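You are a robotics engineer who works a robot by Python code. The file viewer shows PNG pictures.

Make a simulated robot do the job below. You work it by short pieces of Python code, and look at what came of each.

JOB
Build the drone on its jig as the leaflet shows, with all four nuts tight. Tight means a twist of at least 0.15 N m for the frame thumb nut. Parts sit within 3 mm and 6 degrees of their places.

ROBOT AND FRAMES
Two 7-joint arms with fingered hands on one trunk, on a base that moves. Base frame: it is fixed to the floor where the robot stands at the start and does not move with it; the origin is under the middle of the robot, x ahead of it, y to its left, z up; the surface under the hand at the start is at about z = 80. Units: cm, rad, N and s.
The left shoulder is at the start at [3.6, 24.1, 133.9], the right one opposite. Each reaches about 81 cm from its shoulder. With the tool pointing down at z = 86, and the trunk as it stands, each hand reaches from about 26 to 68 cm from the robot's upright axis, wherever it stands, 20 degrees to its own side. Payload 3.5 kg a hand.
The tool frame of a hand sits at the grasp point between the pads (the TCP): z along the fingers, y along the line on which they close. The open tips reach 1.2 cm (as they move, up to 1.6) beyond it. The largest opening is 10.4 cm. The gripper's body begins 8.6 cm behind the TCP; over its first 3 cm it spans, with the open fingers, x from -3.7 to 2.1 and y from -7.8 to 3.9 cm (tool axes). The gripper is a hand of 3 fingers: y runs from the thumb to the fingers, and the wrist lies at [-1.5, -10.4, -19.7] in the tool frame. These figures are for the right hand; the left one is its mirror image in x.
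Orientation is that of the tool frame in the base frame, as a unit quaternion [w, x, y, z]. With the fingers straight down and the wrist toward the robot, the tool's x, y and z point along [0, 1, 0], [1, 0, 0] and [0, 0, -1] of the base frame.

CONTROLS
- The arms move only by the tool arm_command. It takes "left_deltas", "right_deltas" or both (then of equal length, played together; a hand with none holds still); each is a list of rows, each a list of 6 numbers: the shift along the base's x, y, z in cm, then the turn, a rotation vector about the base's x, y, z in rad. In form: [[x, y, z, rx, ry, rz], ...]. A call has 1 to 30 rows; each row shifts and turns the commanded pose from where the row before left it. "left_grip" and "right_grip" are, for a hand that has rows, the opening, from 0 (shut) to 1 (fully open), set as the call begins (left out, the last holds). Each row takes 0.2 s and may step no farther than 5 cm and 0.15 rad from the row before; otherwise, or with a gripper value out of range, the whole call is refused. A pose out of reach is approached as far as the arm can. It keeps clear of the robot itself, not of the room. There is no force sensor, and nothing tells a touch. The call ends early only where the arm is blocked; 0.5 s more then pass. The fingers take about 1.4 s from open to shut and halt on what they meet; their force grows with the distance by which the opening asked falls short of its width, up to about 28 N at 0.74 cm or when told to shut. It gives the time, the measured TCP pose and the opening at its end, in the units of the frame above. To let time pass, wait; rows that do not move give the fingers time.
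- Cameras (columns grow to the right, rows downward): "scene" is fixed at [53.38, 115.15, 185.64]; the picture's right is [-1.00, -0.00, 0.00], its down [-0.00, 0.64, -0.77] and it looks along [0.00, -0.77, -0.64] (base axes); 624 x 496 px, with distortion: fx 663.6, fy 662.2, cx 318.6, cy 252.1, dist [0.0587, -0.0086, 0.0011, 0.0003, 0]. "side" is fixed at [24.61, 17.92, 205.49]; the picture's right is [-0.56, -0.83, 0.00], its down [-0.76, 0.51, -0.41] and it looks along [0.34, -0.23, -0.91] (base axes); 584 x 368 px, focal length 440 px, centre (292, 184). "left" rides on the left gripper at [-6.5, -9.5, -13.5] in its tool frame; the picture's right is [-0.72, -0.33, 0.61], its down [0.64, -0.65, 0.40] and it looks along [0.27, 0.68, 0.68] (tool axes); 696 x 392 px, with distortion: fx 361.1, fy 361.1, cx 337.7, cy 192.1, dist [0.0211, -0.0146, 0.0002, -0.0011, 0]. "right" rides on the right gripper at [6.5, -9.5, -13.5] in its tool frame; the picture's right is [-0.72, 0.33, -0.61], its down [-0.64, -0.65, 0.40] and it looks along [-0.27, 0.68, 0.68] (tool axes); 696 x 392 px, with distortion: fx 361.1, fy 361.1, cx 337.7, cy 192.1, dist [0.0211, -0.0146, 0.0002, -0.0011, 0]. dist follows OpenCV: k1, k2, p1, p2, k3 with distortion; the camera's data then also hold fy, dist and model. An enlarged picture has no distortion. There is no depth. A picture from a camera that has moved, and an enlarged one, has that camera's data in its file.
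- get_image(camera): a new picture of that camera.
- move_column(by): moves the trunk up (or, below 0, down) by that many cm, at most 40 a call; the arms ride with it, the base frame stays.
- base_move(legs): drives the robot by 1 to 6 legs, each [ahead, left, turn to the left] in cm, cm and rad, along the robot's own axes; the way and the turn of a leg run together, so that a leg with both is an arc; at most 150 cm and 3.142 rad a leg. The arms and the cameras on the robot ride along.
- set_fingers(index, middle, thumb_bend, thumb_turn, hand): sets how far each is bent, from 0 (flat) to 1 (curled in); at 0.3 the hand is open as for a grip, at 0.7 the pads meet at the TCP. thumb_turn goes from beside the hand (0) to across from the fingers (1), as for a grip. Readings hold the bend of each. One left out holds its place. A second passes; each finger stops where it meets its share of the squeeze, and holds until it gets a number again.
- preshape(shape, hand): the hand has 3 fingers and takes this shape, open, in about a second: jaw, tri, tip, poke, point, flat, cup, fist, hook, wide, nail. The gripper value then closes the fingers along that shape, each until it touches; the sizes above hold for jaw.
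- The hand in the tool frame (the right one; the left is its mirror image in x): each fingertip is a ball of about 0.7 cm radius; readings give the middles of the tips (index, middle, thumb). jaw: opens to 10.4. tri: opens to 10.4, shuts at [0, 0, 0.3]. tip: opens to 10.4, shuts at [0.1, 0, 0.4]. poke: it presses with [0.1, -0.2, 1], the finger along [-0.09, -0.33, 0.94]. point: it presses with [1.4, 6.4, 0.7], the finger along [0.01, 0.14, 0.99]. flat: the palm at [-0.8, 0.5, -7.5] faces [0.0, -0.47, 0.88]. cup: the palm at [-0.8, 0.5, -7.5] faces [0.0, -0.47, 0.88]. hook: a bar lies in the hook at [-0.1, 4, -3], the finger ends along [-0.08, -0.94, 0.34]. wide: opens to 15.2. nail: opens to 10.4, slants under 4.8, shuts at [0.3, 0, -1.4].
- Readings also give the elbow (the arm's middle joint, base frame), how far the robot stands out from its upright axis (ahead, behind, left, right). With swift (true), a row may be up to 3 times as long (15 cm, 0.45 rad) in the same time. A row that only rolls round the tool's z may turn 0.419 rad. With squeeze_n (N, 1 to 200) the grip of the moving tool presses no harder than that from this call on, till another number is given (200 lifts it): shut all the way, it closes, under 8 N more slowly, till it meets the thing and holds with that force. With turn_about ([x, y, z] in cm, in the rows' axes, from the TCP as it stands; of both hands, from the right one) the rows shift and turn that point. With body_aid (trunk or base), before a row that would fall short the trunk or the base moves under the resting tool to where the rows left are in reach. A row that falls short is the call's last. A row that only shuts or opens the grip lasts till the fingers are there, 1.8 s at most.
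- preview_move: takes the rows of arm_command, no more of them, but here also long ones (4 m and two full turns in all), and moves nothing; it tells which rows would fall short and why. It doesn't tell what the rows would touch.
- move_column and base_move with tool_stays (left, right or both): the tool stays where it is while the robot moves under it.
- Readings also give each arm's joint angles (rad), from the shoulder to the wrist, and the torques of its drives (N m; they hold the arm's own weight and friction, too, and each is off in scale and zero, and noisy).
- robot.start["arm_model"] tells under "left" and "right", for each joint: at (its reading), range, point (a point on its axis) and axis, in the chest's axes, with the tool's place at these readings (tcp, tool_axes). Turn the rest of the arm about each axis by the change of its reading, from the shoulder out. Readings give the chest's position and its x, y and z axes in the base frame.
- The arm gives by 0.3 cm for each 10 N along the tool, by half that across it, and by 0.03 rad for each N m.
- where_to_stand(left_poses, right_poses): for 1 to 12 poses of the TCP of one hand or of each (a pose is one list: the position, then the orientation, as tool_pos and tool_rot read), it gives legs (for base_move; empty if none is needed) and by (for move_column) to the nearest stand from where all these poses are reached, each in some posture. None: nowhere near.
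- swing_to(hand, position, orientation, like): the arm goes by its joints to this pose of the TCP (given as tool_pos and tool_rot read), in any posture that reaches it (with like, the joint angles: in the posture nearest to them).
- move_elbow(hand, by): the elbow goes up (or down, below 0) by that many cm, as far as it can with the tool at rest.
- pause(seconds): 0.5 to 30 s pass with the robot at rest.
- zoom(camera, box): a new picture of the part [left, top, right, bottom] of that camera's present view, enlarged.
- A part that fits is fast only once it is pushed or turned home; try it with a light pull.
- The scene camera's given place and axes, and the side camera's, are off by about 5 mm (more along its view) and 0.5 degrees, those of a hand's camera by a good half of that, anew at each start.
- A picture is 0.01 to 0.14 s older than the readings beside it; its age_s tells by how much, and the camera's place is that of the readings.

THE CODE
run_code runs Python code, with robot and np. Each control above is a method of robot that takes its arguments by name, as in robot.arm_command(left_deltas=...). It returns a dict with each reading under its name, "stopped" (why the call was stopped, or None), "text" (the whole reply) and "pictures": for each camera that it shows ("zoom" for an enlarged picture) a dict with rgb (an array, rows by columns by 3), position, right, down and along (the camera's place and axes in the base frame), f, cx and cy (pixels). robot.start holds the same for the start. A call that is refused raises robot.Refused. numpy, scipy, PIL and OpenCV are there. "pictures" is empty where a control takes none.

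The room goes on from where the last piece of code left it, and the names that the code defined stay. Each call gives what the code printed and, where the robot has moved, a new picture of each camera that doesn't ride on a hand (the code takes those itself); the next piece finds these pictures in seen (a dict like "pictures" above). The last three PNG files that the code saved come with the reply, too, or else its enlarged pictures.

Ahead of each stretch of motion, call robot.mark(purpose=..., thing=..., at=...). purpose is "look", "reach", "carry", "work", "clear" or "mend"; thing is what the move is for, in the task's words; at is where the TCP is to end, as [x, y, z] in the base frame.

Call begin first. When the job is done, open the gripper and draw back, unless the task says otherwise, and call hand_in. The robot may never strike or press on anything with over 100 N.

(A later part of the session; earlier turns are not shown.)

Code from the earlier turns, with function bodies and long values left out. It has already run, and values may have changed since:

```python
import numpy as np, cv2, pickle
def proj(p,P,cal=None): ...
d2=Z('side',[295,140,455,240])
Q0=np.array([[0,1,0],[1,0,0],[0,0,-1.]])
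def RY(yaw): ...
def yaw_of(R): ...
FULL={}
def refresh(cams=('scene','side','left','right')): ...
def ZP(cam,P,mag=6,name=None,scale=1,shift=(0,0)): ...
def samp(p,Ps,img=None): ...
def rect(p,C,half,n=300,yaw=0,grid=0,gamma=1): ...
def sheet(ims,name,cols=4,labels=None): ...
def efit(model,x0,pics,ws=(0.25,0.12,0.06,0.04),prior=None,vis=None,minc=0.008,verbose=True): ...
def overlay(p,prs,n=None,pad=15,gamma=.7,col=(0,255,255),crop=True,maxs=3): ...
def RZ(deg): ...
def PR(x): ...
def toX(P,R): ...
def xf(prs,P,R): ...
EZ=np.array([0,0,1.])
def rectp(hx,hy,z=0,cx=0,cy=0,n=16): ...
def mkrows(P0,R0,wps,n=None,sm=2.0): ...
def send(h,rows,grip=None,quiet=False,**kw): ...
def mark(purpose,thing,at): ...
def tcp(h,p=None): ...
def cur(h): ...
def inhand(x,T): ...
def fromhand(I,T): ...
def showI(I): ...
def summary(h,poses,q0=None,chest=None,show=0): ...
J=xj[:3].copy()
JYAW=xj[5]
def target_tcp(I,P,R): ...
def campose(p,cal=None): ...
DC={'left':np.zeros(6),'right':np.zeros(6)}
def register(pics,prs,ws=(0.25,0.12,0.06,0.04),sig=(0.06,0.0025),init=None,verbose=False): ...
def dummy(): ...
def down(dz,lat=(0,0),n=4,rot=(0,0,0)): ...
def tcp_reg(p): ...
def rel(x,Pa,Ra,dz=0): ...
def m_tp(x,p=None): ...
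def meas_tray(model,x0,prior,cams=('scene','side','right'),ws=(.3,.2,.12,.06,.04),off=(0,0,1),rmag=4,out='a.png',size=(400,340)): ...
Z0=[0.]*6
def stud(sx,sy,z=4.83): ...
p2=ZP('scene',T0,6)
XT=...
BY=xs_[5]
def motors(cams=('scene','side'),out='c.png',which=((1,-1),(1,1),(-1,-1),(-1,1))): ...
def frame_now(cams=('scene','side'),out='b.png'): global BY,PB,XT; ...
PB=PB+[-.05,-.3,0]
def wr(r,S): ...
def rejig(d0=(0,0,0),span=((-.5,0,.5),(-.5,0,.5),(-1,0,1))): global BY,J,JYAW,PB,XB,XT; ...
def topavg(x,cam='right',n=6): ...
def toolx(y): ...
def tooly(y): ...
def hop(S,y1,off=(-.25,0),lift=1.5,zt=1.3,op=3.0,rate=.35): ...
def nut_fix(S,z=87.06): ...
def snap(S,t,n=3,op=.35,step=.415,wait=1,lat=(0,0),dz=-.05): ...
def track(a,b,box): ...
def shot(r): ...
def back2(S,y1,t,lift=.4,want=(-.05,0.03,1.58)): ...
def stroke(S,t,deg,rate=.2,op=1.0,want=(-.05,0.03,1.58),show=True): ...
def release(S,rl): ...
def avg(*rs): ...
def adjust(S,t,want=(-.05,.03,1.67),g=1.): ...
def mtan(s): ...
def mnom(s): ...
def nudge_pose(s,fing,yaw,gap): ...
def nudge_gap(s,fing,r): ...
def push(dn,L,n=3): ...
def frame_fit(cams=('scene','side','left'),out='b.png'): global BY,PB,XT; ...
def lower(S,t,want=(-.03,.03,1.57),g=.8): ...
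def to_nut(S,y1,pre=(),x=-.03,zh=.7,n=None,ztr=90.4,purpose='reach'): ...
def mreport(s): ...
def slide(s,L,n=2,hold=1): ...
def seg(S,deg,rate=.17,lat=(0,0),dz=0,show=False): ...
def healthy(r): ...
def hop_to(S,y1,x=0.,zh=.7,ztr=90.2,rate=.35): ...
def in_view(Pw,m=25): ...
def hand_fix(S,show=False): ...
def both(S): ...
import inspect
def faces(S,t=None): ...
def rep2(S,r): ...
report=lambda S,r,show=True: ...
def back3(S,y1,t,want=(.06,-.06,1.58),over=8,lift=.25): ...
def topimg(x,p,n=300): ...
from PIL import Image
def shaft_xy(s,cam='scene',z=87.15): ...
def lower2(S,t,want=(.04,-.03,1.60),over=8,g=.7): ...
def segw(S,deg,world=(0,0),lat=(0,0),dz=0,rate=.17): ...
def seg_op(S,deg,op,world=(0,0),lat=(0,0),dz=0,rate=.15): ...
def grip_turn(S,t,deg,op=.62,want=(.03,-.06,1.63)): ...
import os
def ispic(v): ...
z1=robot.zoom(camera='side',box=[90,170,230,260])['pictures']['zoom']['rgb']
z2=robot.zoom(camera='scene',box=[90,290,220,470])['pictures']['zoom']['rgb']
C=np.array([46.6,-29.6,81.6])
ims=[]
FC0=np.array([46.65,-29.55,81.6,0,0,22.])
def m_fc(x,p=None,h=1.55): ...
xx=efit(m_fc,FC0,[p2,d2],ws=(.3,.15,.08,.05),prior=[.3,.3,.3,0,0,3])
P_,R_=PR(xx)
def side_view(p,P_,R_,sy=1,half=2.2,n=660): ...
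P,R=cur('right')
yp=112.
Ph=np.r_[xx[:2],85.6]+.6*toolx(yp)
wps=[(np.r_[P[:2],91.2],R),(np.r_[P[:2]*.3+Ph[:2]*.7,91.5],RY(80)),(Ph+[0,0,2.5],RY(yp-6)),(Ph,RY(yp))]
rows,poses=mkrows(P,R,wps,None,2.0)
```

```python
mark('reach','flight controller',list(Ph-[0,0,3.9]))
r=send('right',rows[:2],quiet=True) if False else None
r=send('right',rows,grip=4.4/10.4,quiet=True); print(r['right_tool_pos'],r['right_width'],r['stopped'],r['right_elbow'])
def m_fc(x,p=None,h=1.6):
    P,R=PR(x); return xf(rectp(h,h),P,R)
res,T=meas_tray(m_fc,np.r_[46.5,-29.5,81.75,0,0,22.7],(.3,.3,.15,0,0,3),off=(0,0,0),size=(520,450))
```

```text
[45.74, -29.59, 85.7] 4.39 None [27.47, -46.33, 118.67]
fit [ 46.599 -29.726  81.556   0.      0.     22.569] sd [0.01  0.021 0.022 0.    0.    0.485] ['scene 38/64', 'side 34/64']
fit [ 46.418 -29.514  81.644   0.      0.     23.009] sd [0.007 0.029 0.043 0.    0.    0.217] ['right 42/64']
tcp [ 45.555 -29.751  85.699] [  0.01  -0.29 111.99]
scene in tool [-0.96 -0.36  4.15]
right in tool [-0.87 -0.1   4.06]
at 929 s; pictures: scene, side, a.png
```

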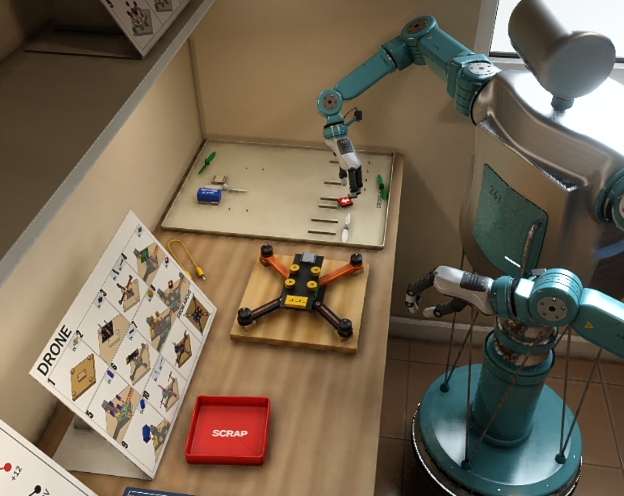

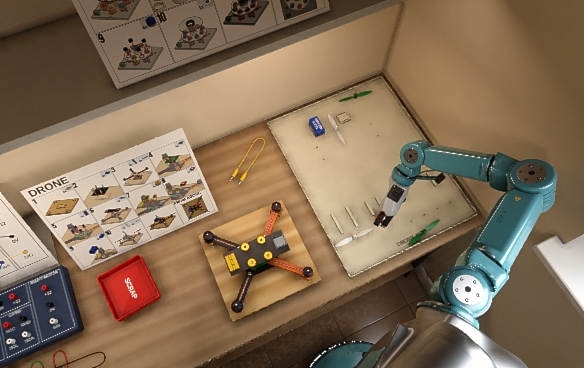

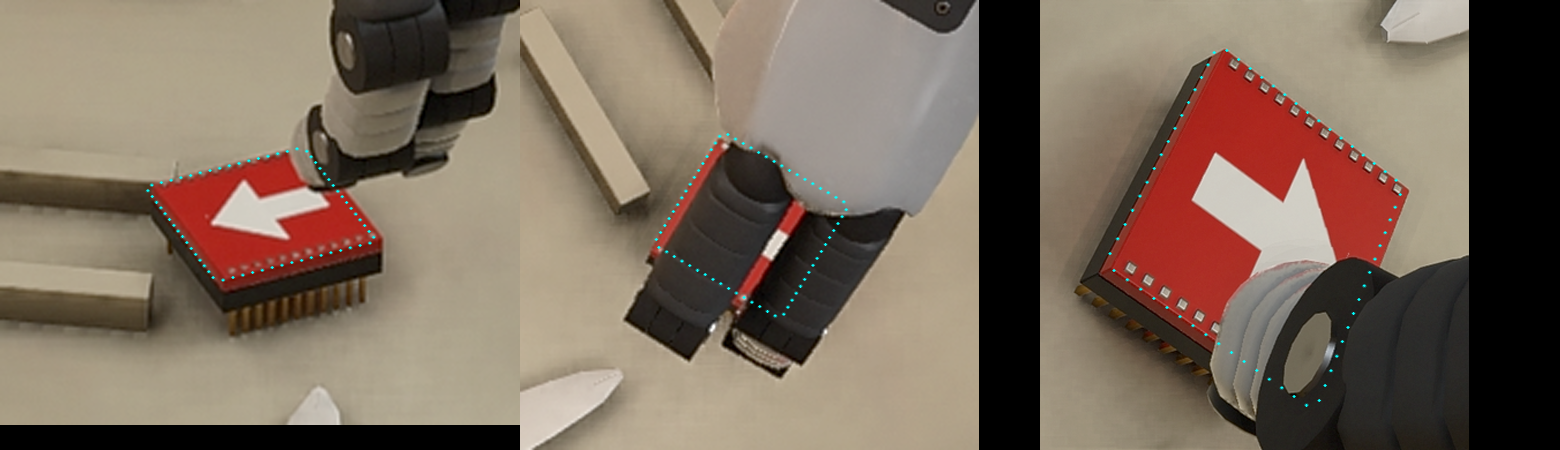

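```python
pics=rejig(span=((-.1,.1),(-.1,.1),(-.3,.3))); frame_fit(('scene','side'),out=None); frame_now(); 
for k in range(2):
    M=motors()
for s_ in((1,-1),(1,1),(-1,-1),(-1,1)):
    c,a=shaft_xy(s_); c2,a2=shaft_xy(s_,'side'); print(s_,'ccw scene %.2f side %.2f'%((c-mnom(s_)[:2])@mtan(s_)[:2],(c2-mnom(s_)[:2])@mtan(s_)[:2]))
print(PB,BY,XT,J,JYAW)
```

```text
[(169, array([56.98,  7.54, -9.08])), (169, array([56.98,  7.54, -9.08])), (169, array([56.98,  7.54, -9.08]))]
jig moved in all [-0.6  -0.55] -0.68
[(95, array([57.02,  7.64, -9.59])), (95, array([57.02,  7.64, -9.55])), (97, array([57.02,  7.64, -9.53]))]
plate vs jig [ 0.01  0.1   0.02  0.    0.   -0.5 ]
fit [57.105  7.619 87.036 -0.019  0.079 -9.772] sd [0.005 0.008 0.012 0.073 0.201 0.047] ['scene 103/144', 'side 101/144']
fit [57.019  7.643 83.46   0.     0.    -9.613] sd [0.006 0.01  0.    0.    0.    0.121] ['scene 80/112', 'side 46/112']
plate [ 0.01  0.1   0.02  0.    0.   -0.58]
(1, -1) [65.78 -4.55 84.36] vs jig: ccw -0.00 radial -0.06 | vs plate: ccw 0.08 radial 0.02 89
(1, 1) [69.22 16.37 84.35] vs jig: ccw -0.03 radial 0.07 | vs plate: ccw 0.05 radial 0.01 90
(-1, -1) [44.87 -1.13 84.36] vs jig: ccw -0.11 radial -0.08 | vs plate: ccw 0.11 radial -0.02 91
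(-1, 1) [48.14 19.71 84.34] vs jig: ccw 0.03 radial 0.06 | vs plate: ccw 0.25 radial -0.01 90
(1, -1) [65.78 -4.56 84.36] vs jig: ccw -0.00 radial -0.06 | vs plate: ccw 0.08 radial 0.02 89
(1, 1) [69.23 16.38 84.36] vs jig: ccw -0.02 radial 0.08 | vs plate: ccw 0.05 radial 0.01 91
(-1, -1) [44.87 -1.13 84.35] vs jig: ccw -0.11 radial -0.08 | vs plate: ccw 0.12 radial -0.02 91
(-1, 1) [48.14 19.71 84.34] vs jig: ccw 0.03 radial 0.06 | vs plate: ccw 0.25 radial -0.01 90
(1, -1) ccw scene 0.09 side 0.04
(1, 1) ccw scene 0.10 side 0.05
(-1, -1) ccw scene 0.07 side 0.14
(-1, 1) ccw scene 0.21 side 0.27
[57.019  7.643 83.46 ] -9.612816996497248 [57.105  7.619 87.036 -0.019  0.079 -9.772] [57.011  7.54  83.144] -9.037178993742469
at 929 s; pictures: b.png, c.png
```

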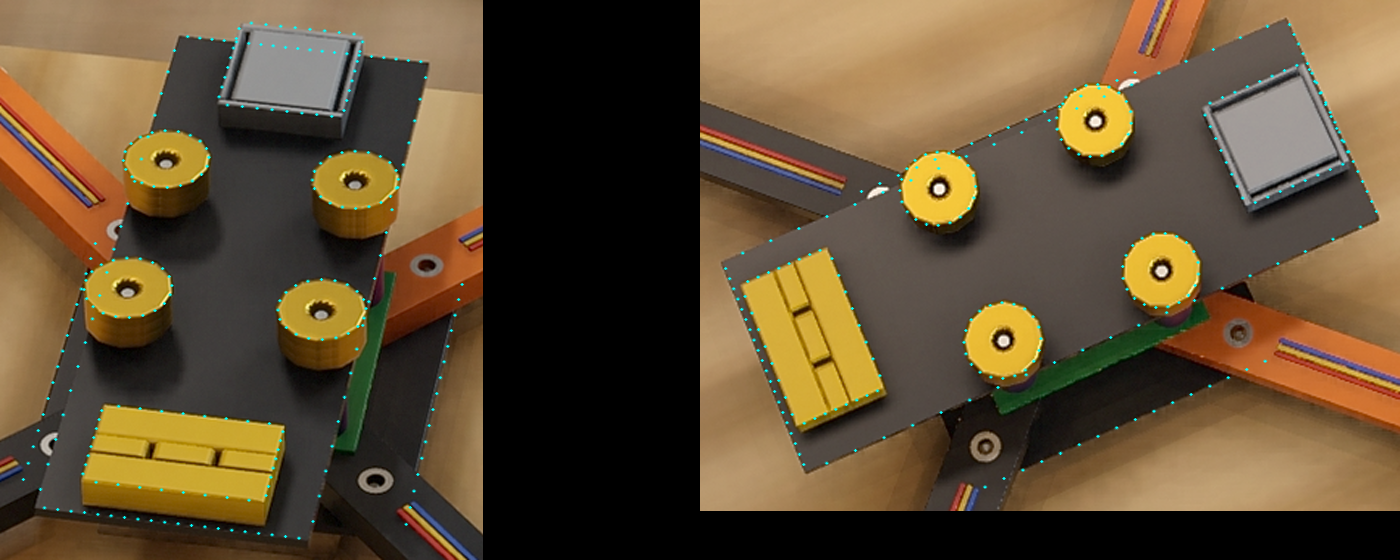

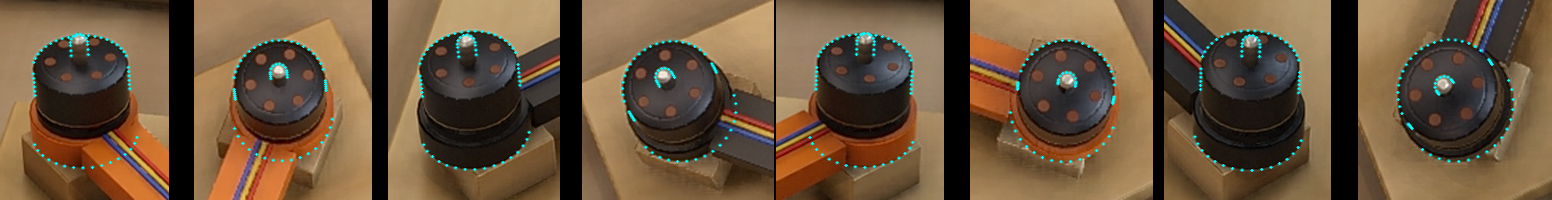

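```python
refresh(); C=np.array([46.5,-29.55,81.7]); ps_=ZP('scene',C,6); pr_=ZP('right',C,3.2)
a=rect(ps_,C,2.6,620,yaw=22.7,grid=.5,gamma=.7); b=rect(pr_,C,2.6,620,yaw=22.7,grid=.5,gamma=.7)
sheet([a,b,(255*(pr_['rgb']/255.)**.7).astype(np.uint8)],'a.png',3)
```

```text
at 929 s; pictures: none, as the robot has not moved
```

View /workdir/runs/start0/a.png

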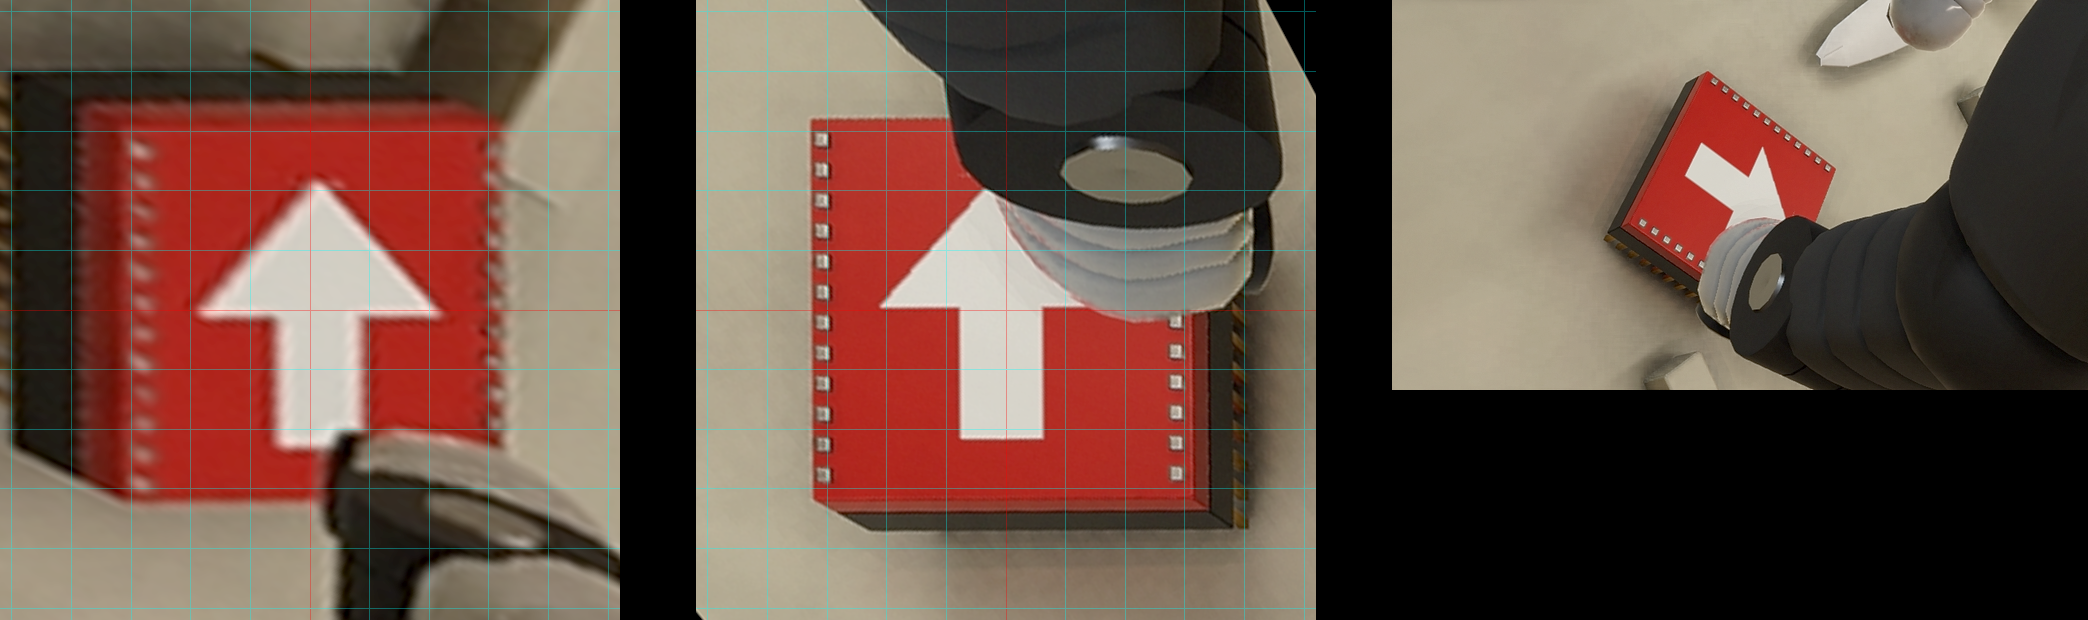

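```python
ARW=[(1.08,0),(0,1.03),(0,.35),(-1.08,.35),(-1.08,-.35),(0,-.35),(0,-1.03)]
def m_fc(x,p=None):
    P,R=PR(x); o=[('seg',np.r_[ARW[i],0.],np.r_[ARW[(i+1)%7],0.],8 if i not in(3,) else 5) for i in range(7)]
    c=R.T@(campose(p)[1]-P) if p is not None else np.array([0,0,10.])
    h=1.6
    for k,(n,t) in enumerate((((1,0),(0,1)),((-1,0),(0,1)),((0,1),(1,0)),((0,-1),(1,0)))):
        n=np.array(n,float); t=np.array(t,float); z=-.75 if c[:2]@n>h else 0.
        o.append(('seg',np.r_[n*h-t*h*.95,z],np.r_[n*h+t*h*.95,z],16))
    return xf(o,P,R)
res,T=meas_tray(m_fc,np.r_[46.5,-29.55,81.7,0,0,22.7],(.15,.15,.1,0,0,2),off=(0,0,0),size=(520,450),ws=(.15,.1,.06,.04),rmag=3.2)
print(rectp(1,1)[0])
```

```text
fit [ 46.505 -29.555  81.735   0.      0.     22.449] sd [0.008 0.018 0.018 0.    0.    0.43 ] ['scene 61/117', 'side 47/117']
fit [ 46.492 -29.531  81.724   0.      0.     22.946] sd [0.008 0.026 0.04  0.    0.    0.249] ['right 91/117']
tcp [ 45.555 -29.751  85.699] [  0.01  -0.29 111.99]
scene in tool [-0.94 -0.17  3.97]
right in tool [-0.93 -0.14  3.98]
('seg', array([1, 1, 0]), array([-1,  1,  0]), 16)
at 929 s; pictures: a.png
```

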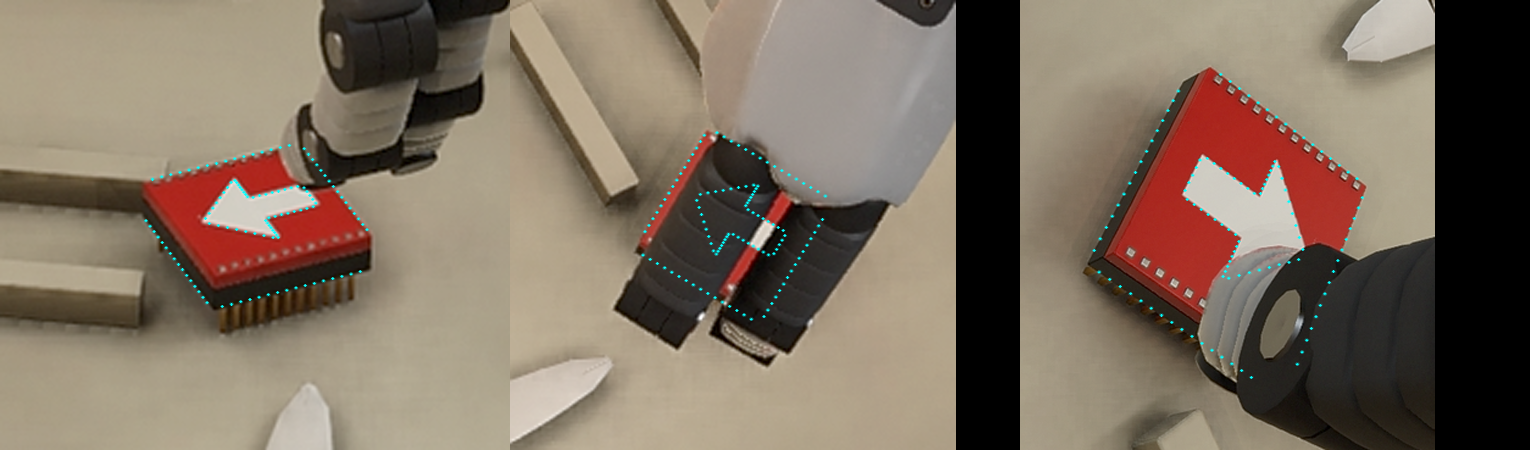

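```python
XF=np.r_[46.5,-29.54,81.72,0,0,22.8]
P,R=cur('right'); l=R@np.r_[-.43*.5,-.15*.6,0]
rows=[[float(l[0]*k),float(l[1]*k),float(-3.15*z),0,0,float(np.radians(.8)*k)] for k,z in((.6,.3),(.4,.4),(0,.22),(0,.08))]
r=send('right',rows,quiet=True); print(r['right_tool_pos'])
res,T=meas_tray(m_fc,XF,(.15,.15,.1,0,0,2),cams=('scene','right'),off=(0,0,0),size=(600,520),ws=(.15,.1,.06,.04),rmag=2.6)
```

```text
[46.13, -29.6, 82.33]
fit [ 46.501 -29.574  81.747   0.      0.     23.368] sd [0.015 0.211 0.153 0.    0.    0.843] ['scene 53/117']
fit [ 46.517 -29.477  81.709   0.      0.     23.013] sd [0.008 0.035 0.044 0.    0.    0.299] ['right 89/117']
tcp [ 46.073 -29.607  82.256] [ -0.1   -0.22 112.43]
scene in tool [-0.41 -0.13  0.51]
right in tool [-0.46 -0.05  0.55]
at 930 s; pictures: scene, side, a.png
```

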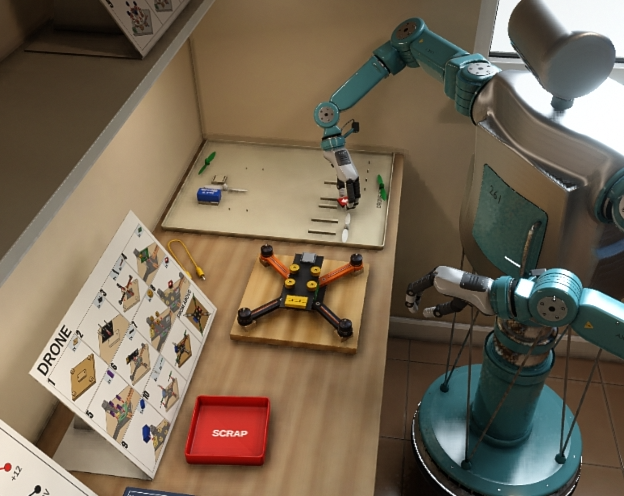

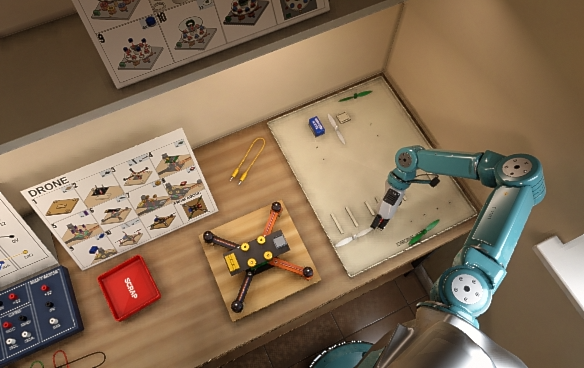

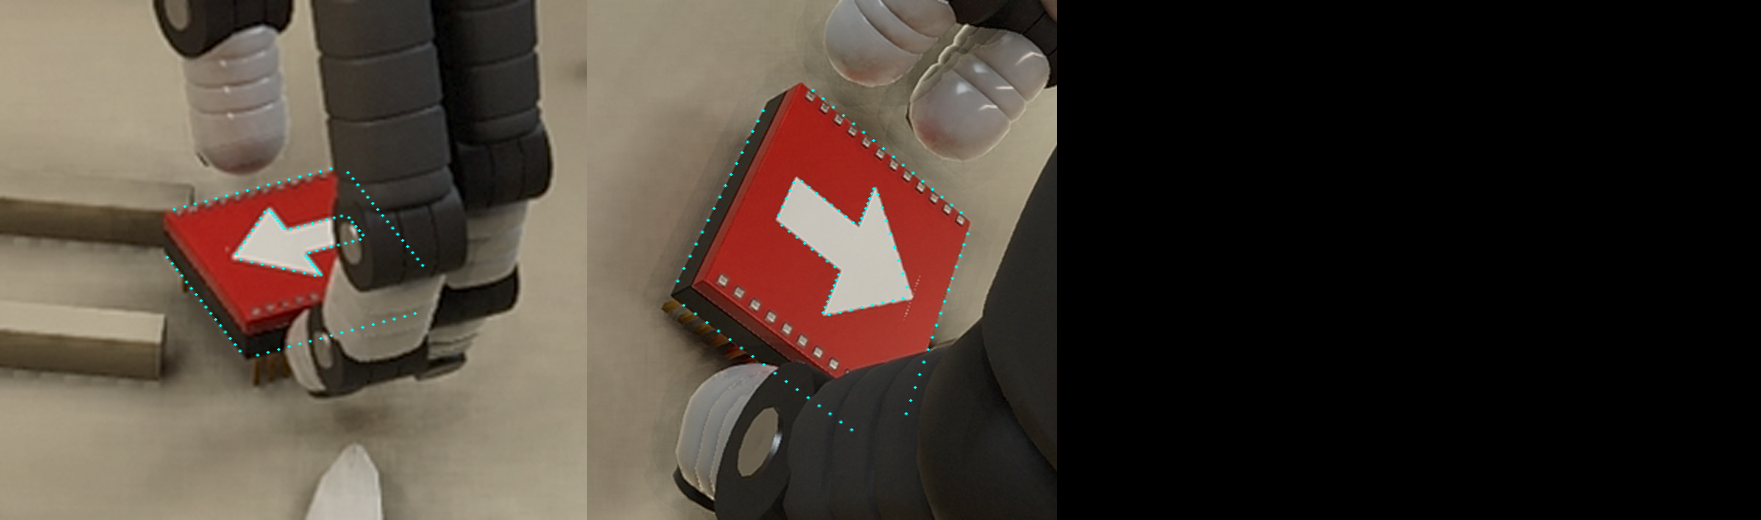

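```python
P,R=cur('right'); l=R@np.r_[.08,-.05,0]
r=send('right',[[float(l[0]),float(l[1]),-.46,0,0,float(np.radians(.4))]],quiet=True); print(r['right_tool_pos'])
r=send('right',[Z0],grip=0,squeeze_n=10,quiet=True); print(r['right_tool_pos'],r['right_width'],r['right_fingertips'])
res,T=meas_tray(m_fc,XF,(.15,.15,.1,3,3,2),cams=('scene','right'),off=(0,0,0),size=(600,520),ws=(.15,.1,.06,.04),rmag=2.6)
```

```text
[45.97, -29.49, 81.97]
[45.95, -29.49, 81.99] 2.78 [[0.59, 1.9, 0.43], [-1.11, 1.96, 0.42], [0.03, -2.36, 0.26]]
fit [ 46.546 -29.595  81.806   1.875   0.289  20.988] sd [0.019 0.325 0.235 0.834 0.938 0.946] ['scene 45/117']
fit [ 46.596 -29.652  81.862  -0.992  -0.292  22.027] sd [0.009 0.039 0.046 0.406 0.702 0.335] ['right 81/117']
tcp [ 45.962 -29.686  81.91 ] [ -0.02  -0.19 113.01]
scene in tool [-0.57 -0.14  0.11]
right in tool [-0.6  -0.22  0.05]
at 932 s; pictures: scene, side, a.png
```

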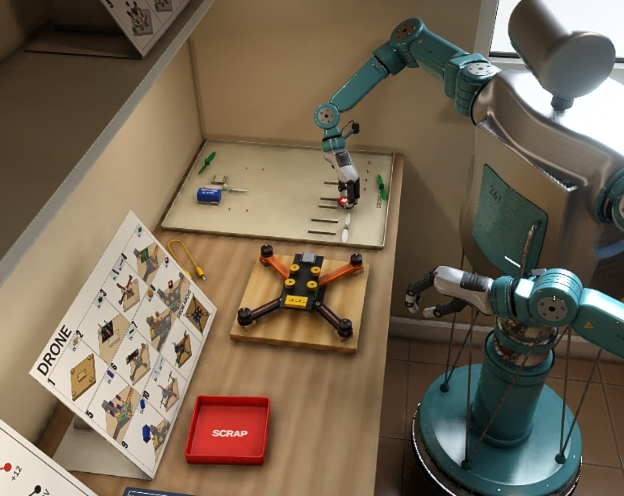

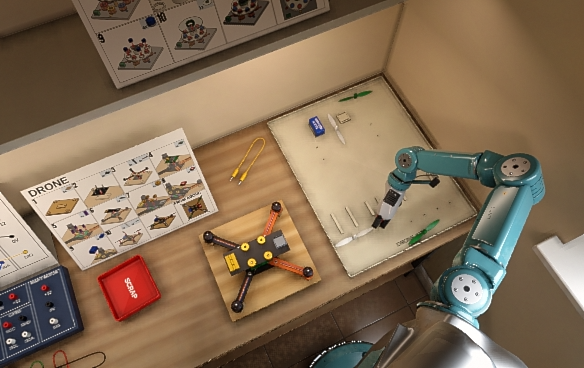

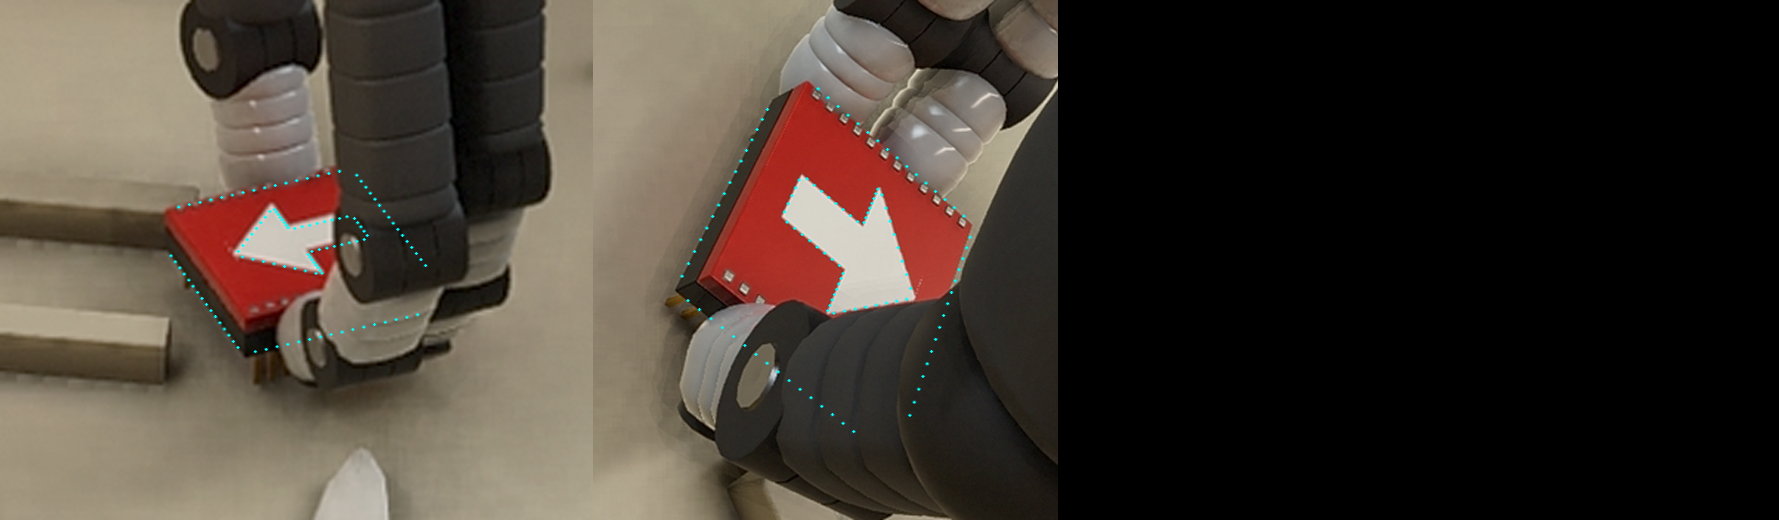

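```python
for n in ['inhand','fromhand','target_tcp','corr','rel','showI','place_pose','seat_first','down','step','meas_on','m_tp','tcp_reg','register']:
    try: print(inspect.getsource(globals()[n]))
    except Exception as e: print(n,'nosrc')
I=inhand(res['right'],T); showI(I)
Pt,Rt=PR(XT); SK=Pt+Rt@[0,-7.02,.78]; FY=XT[5]-90; print(SK,FY)
Ph,Rh=target_tcp(I,SK+[0,0,.75+.65+.7],RZ(FY)); print(Ph,yaw_of(Rh),toX(Ph,Rh@Q0.T))
P,R=cur('right')
wps=[(P+[0,0,4],R),(np.r_[P[:2]*.75+Ph[:2]*.25,91.5],RY(85)),(np.r_[Ph[:2],92.5],RY(yaw_of(Rh)+8)),(Ph,Rh)]
rows,poses=mkrows(P,R,wps,None,2.0); print(len(rows),np.array([np.r_[p,yaw_of(r_)] for p,r_ in poses]).round(1).tolist()); sm_=summary('right',poses); dummy()
```

```text
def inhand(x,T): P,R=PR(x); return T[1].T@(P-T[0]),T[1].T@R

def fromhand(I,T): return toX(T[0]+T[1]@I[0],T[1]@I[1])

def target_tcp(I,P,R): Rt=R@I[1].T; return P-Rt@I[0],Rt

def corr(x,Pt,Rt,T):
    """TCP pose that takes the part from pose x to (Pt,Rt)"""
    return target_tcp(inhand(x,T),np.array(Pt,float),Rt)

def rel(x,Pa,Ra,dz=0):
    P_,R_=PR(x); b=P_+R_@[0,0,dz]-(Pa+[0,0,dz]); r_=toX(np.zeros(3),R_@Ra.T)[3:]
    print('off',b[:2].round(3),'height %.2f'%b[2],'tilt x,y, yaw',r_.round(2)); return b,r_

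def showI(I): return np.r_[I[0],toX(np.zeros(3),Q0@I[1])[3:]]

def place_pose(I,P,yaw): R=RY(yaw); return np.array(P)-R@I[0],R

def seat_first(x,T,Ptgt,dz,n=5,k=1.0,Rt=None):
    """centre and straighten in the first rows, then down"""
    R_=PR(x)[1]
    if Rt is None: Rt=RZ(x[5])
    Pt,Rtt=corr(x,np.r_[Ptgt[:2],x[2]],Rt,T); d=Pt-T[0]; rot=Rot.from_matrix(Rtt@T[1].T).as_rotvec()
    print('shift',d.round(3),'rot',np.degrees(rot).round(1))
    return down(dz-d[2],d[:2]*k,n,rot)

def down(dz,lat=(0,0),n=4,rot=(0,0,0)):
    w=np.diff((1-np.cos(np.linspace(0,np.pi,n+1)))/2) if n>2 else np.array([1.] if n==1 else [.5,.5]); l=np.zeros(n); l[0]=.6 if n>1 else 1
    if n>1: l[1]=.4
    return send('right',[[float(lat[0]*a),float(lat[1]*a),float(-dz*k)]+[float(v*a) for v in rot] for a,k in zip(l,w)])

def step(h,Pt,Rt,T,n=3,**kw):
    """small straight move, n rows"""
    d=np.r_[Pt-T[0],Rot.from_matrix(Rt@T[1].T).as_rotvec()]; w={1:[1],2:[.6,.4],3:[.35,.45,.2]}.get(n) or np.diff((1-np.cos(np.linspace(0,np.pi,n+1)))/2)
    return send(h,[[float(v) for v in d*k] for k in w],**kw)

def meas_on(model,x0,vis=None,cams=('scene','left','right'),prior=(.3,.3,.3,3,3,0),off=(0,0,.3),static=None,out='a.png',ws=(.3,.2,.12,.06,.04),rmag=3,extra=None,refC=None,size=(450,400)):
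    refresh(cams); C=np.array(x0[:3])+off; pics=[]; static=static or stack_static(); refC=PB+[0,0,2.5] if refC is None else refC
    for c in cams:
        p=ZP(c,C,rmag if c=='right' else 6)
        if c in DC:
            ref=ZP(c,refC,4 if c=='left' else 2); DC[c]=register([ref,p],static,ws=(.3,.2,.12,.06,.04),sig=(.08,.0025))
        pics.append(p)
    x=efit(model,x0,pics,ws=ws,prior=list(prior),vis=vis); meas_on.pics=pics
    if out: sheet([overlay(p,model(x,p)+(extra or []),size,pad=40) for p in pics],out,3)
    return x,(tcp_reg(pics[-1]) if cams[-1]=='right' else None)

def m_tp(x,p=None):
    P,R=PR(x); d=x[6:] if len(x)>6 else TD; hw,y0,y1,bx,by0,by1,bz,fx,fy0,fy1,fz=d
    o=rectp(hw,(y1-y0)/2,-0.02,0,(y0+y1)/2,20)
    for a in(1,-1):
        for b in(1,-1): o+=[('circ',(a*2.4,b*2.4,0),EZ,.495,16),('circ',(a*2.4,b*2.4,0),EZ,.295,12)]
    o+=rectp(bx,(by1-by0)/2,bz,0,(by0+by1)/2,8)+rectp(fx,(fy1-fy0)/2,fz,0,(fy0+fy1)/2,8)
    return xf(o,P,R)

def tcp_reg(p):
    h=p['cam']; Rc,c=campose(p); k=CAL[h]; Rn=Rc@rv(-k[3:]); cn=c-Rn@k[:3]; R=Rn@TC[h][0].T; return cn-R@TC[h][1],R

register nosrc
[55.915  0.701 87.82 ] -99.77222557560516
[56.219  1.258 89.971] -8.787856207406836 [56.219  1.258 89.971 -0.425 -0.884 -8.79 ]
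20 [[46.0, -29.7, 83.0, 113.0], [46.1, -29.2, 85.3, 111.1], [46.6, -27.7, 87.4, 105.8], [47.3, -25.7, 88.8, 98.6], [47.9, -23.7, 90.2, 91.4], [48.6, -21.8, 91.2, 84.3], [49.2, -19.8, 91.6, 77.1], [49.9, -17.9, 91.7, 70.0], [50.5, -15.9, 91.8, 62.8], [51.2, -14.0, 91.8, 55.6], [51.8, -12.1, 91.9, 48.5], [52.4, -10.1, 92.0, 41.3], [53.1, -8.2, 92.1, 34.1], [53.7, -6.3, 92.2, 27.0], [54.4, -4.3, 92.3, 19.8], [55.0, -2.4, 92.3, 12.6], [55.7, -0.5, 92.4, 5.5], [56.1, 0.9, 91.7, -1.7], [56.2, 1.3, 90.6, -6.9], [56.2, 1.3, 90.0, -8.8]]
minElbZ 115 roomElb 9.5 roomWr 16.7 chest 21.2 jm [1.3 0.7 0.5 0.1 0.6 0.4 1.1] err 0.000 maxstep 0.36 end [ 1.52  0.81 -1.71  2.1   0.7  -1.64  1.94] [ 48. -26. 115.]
at 932 s; pictures: z.png
```

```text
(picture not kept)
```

```python
mark('carry','flight controller',list(Ph-[0,0,1.35]))
r=send('right',rows,quiet=True); print(r['right_tool_pos'],r['right_width'],r['stopped'],r['right_fingertips'])
def sock_static():
    tp=m_tp(XT); return tp[:4]+tp[12:]+[('circ',np.r_[stud(*s_)[:2],88.46],EZ,1.075,24) for s_ in((1,1),(1,-1),(-1,1),(-1,-1))]
def fc_look(x0,out='a.png'):
    refresh(); C=np.array(x0[:3]); pics=[ZP(c,C-[0,0,.7],{'right':2.4,'left':6}.get(c,6)) for c in('scene','side','left','right')]
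    xr=efit(m_fc,x0,[pics[3]],ws=(.25,.15,.1,.06,.04),prior=[.25,.25,.2,2,2,2]); T=tcp('right',FULL['right'])
    xs=efit(m_fc,xr,pics[:2],ws=(.2,.1,.06,.04),prior=[.2,.2,.2,1,1,1])
    sheet([overlay(p,m_fc(xr if p['cam']=='right' else xs,p)+m_tp(XT)[16:],(480,480),pad=50) for p in pics],out,4); return xr,xs,T,pics
refresh(); T=tcp('right',FULL['right']); xr,xs,T,pics=fc_look(fromhand(I,T)); print(showI(I),showI(inhand(xr,T)))
rel(xr,SK+[0,0,.75],RZ(FY)); rel(xs,SK+[0,0,.75],RZ(FY))
```

```text
[56.06, 1.58, 90.16] 2.81 None [[0.59, 1.9, 0.43], [-1.11, 1.96, 0.42], [-0.1, -2.28, 0.19]]
fit [ 55.77    0.908  89.919   1.063   0.673 -99.418] sd [0.033 0.03  0.05  0.583 0.531 0.334] ['right 84/117']
fit [  55.855    0.867   89.793    2.219    0.958 -101.103] sd [0.008 0.015 0.016 0.435 0.701 0.507] ['scene 90/117', 'side 33/117']
[ -0.597  -0.217   0.05    0.285   0.939 -90.982] [ -0.595  -0.264   0.064   1.361   1.912 -90.818]
off [-0.145  0.207] height 1.35 tilt x,y, yaw [1.06 0.67 0.35]
off [-0.06   0.166] height 1.22 tilt x,y, yaw [ 2.22  0.96 -1.33]
at 937 s; pictures: scene, side, a.png
```

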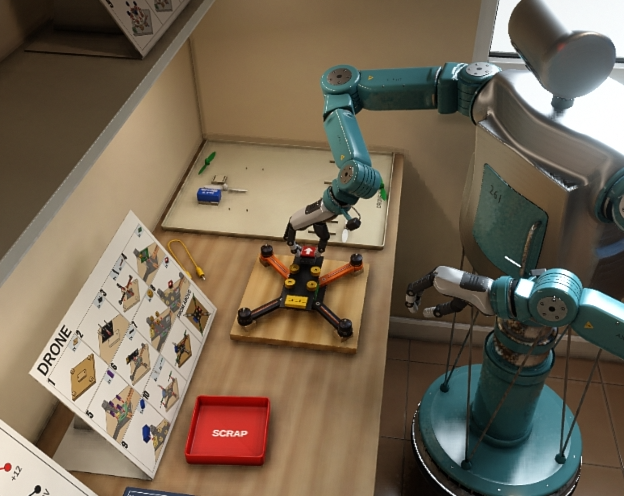

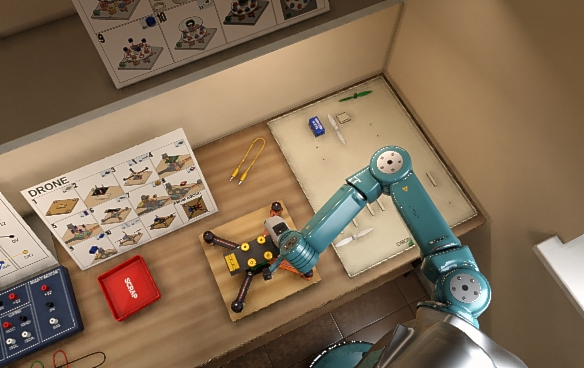

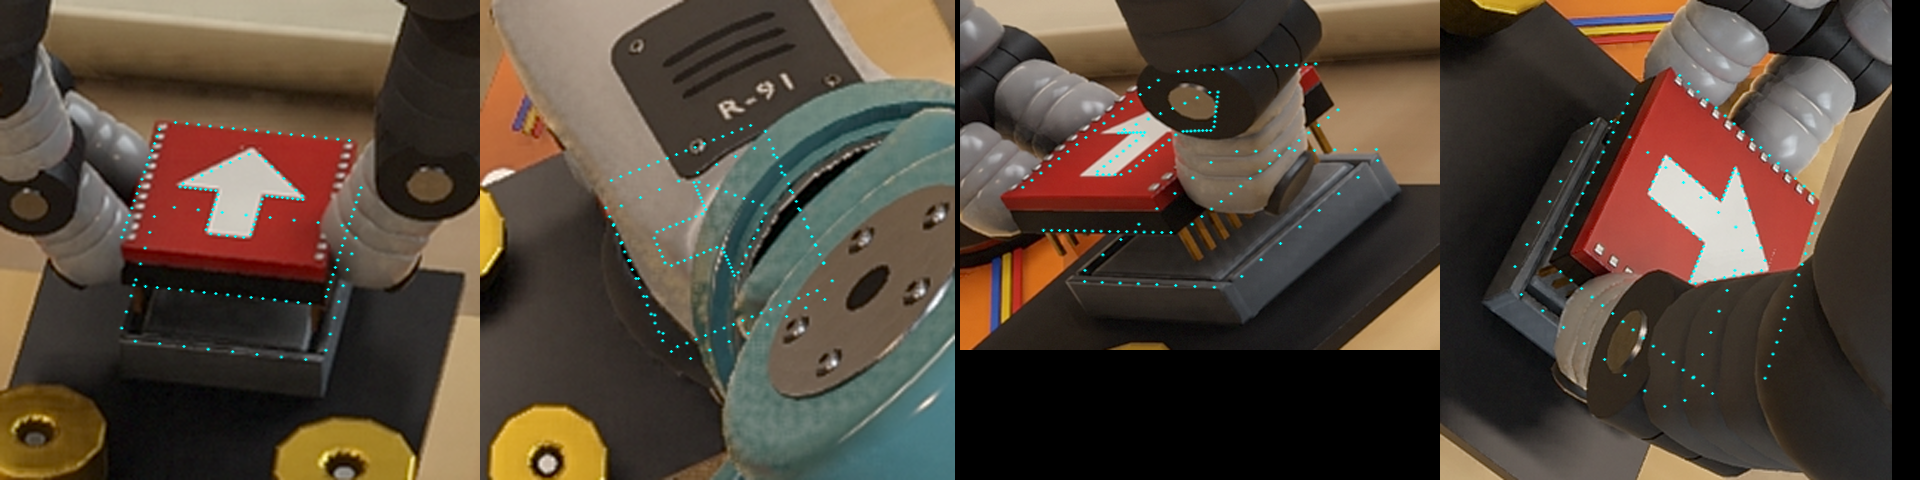

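```python
def fc_meas(x0,out='a.png'):
    refresh(('scene','left','right')); C=np.array(x0[:3])-[0,0,.7]; st=sock_static(); Pt,Rt=PR(XT)
    st=st+xf(rectp(1.62,1.64,0,0,-7.02,8),Pt,Rt)
    pics=[ZP('scene',C,6)]
    for c,m1,m2 in(('left',6,3.5),('right',2.4,1.3)):
        p=ZP(c,C,m1); ref=ZP(c,SK+Rt@[0,2.5,0],m2); DC[c]=register([ref,p],st,ws=(.2,.12,.06,.04),sig=(.08,.0025)); pics.append(p)
    x=efit(m_fc,x0,pics,ws=(.2,.12,.06,.04),prior=[.2,.2,.2,2,2,2]); 
    if out: sheet([overlay(p,m_fc(x,p)+st[4:12]+st[-4:],(620,560),pad=40) if 0 else overlay(p,m_fc(x,p)+st[8:12]+st[-4:],(620,560),pad=40) for p in pics],out,3)
    b,r_=rel(x,SK+[0,0,.75],RZ(FY)); Pp,Rp=PR(x); tip=Pp+Rp@[0,0,-1.4]-SK; print('pins in socket axes',(Rt.T@tip).round(3)); return x,tcp_reg(pics[-1]),tip
x,T,tip=fc_meas(xr); print(showI(inhand(x,T)))
```

```text
fit [ 55.866   0.975  89.912   1.593  -0.197 -99.368] sd [0.007 0.007 0.008 0.273 0.3   0.297] ['scene 83/117', 'left 59/117', 'right 74/117']
off [-0.049  0.274] height 1.34 tilt x,y, yaw [ 1.59 -0.2   0.4 ]
pins in socket axes [-0.098  0.301  0.692]
[ -0.648  -0.197   0.178   2.013   0.891 -90.687]
at 937 s; pictures: a.png
```

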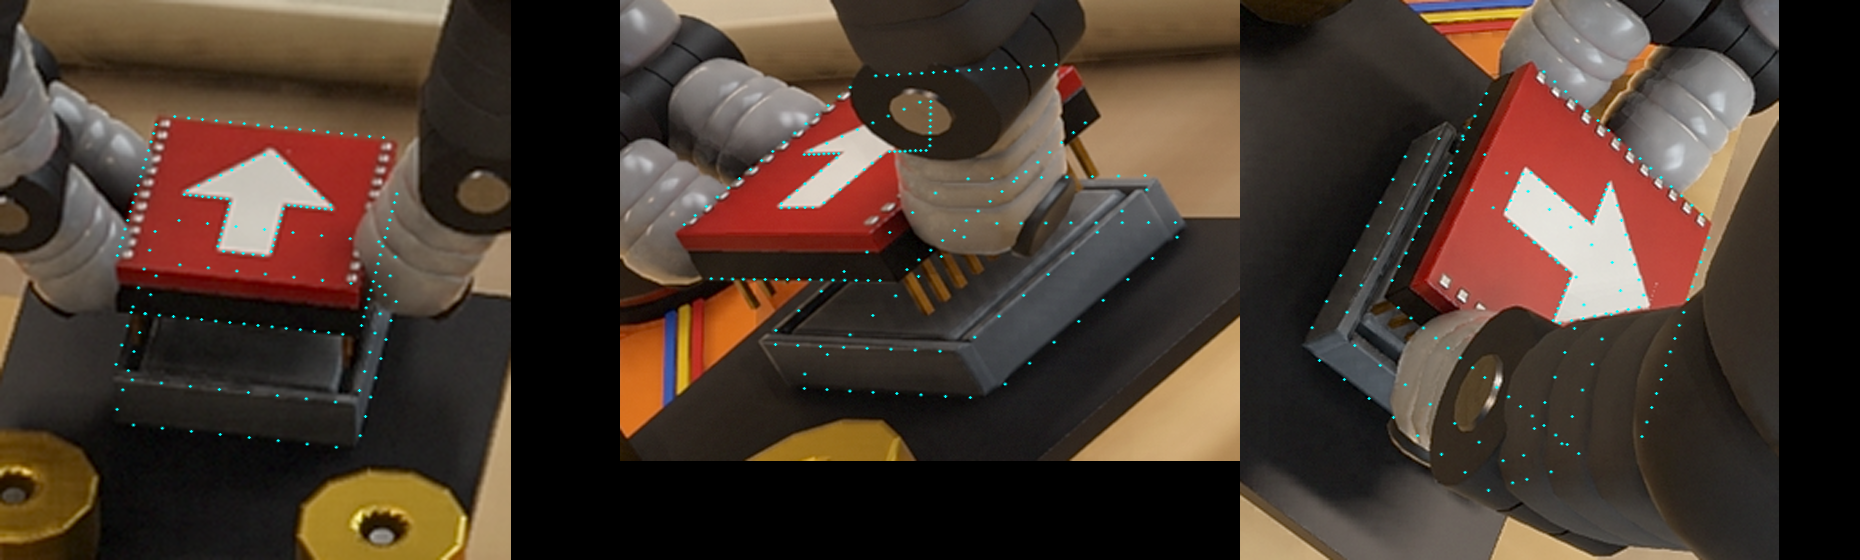

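```python
r=down(.42,-tip[:2]*.55,2,rot=(np.radians(-1.2),0,np.radians(-.3)))
refresh(('right',)); x,T,tip=fc_meas(x+[-tip[0],-tip[1],-.42,-1.2,0,-.3])
```

```text
r t=937.7 [56.31  1.34 89.67] tilt/yaw [-1.62 -0.93 -9.08] w 2.8 q [ 1.56  0.78 -1.78  2.08  0.72 -1.63  1.97] elb [ 48. -25. 116.] clr 30 
fit [ 55.985   0.694  89.404   2.667  -0.001 -99.456] sd [0.007 0.008 0.007 0.226 0.275 0.278] ['scene 78/117', 'left 46/117', 'right 93/117']
off [ 0.07  -0.007] height 0.83 tilt x,y, yaw [ 2.67 -0.    0.32]
pins in socket axes [0.059 0.069 0.186]
at 938 s; pictures: scene, side, a.png
```

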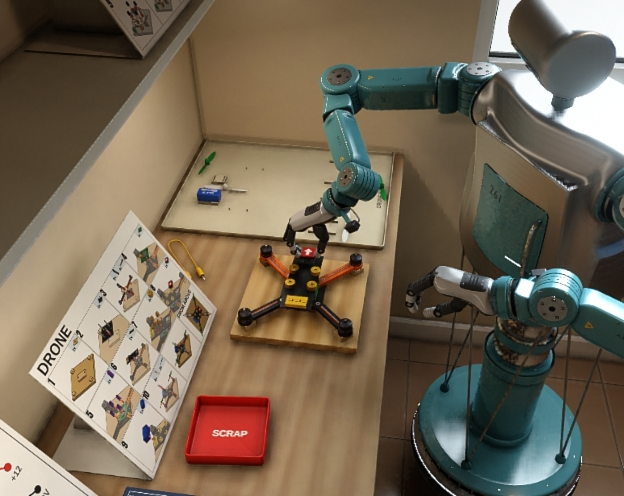

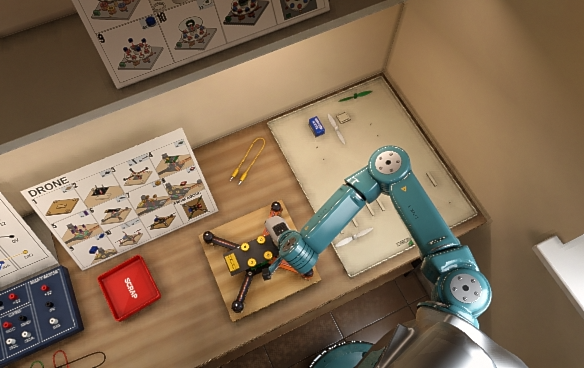

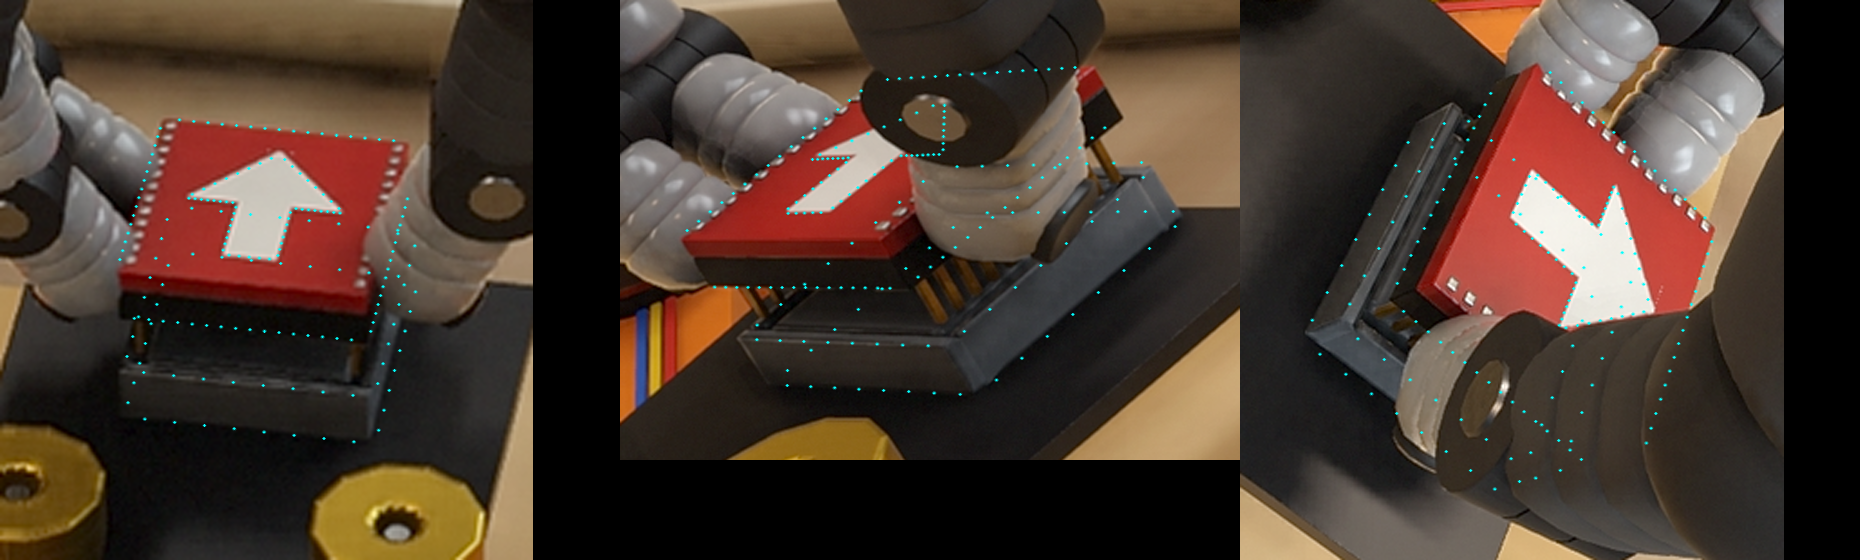

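```python
r=down(.55,-tip[:2]*.7,3,rot=(np.radians(-1.6),0,np.radians(-.2))); wr(r,(-1,-1))
refresh(('right',)); x,T,tip=fc_meas(x+[-tip[0],-tip[1],-.5,-1.6,0,-.2])
```

```text
r t=938.5 [56.33  1.29 89.31] tilt/yaw [-3.33 -1.04 -9.01] w 2.8 q [ 1.56  0.76 -1.78  2.06  0.72 -1.65  1.96] elb [ 48. -25. 116.] clr 30 
   Ftool [0.7 0.9 5.8] cw 0.03+-0.06
fit [ 56.046   0.556  88.891   4.216  -2.868 -96.816] sd [0.008 0.01  0.009 0.32  0.289 0.404] ['scene 51/117', 'left 38/117', 'right 42/117']
off [ 0.131 -0.145] height 0.32 tilt x,y, yaw [ 4.22 -2.87  2.96]
pins in socket axes [ 0.205 -0.007 -0.324]
at 939 s; pictures: scene, side, a.png
```

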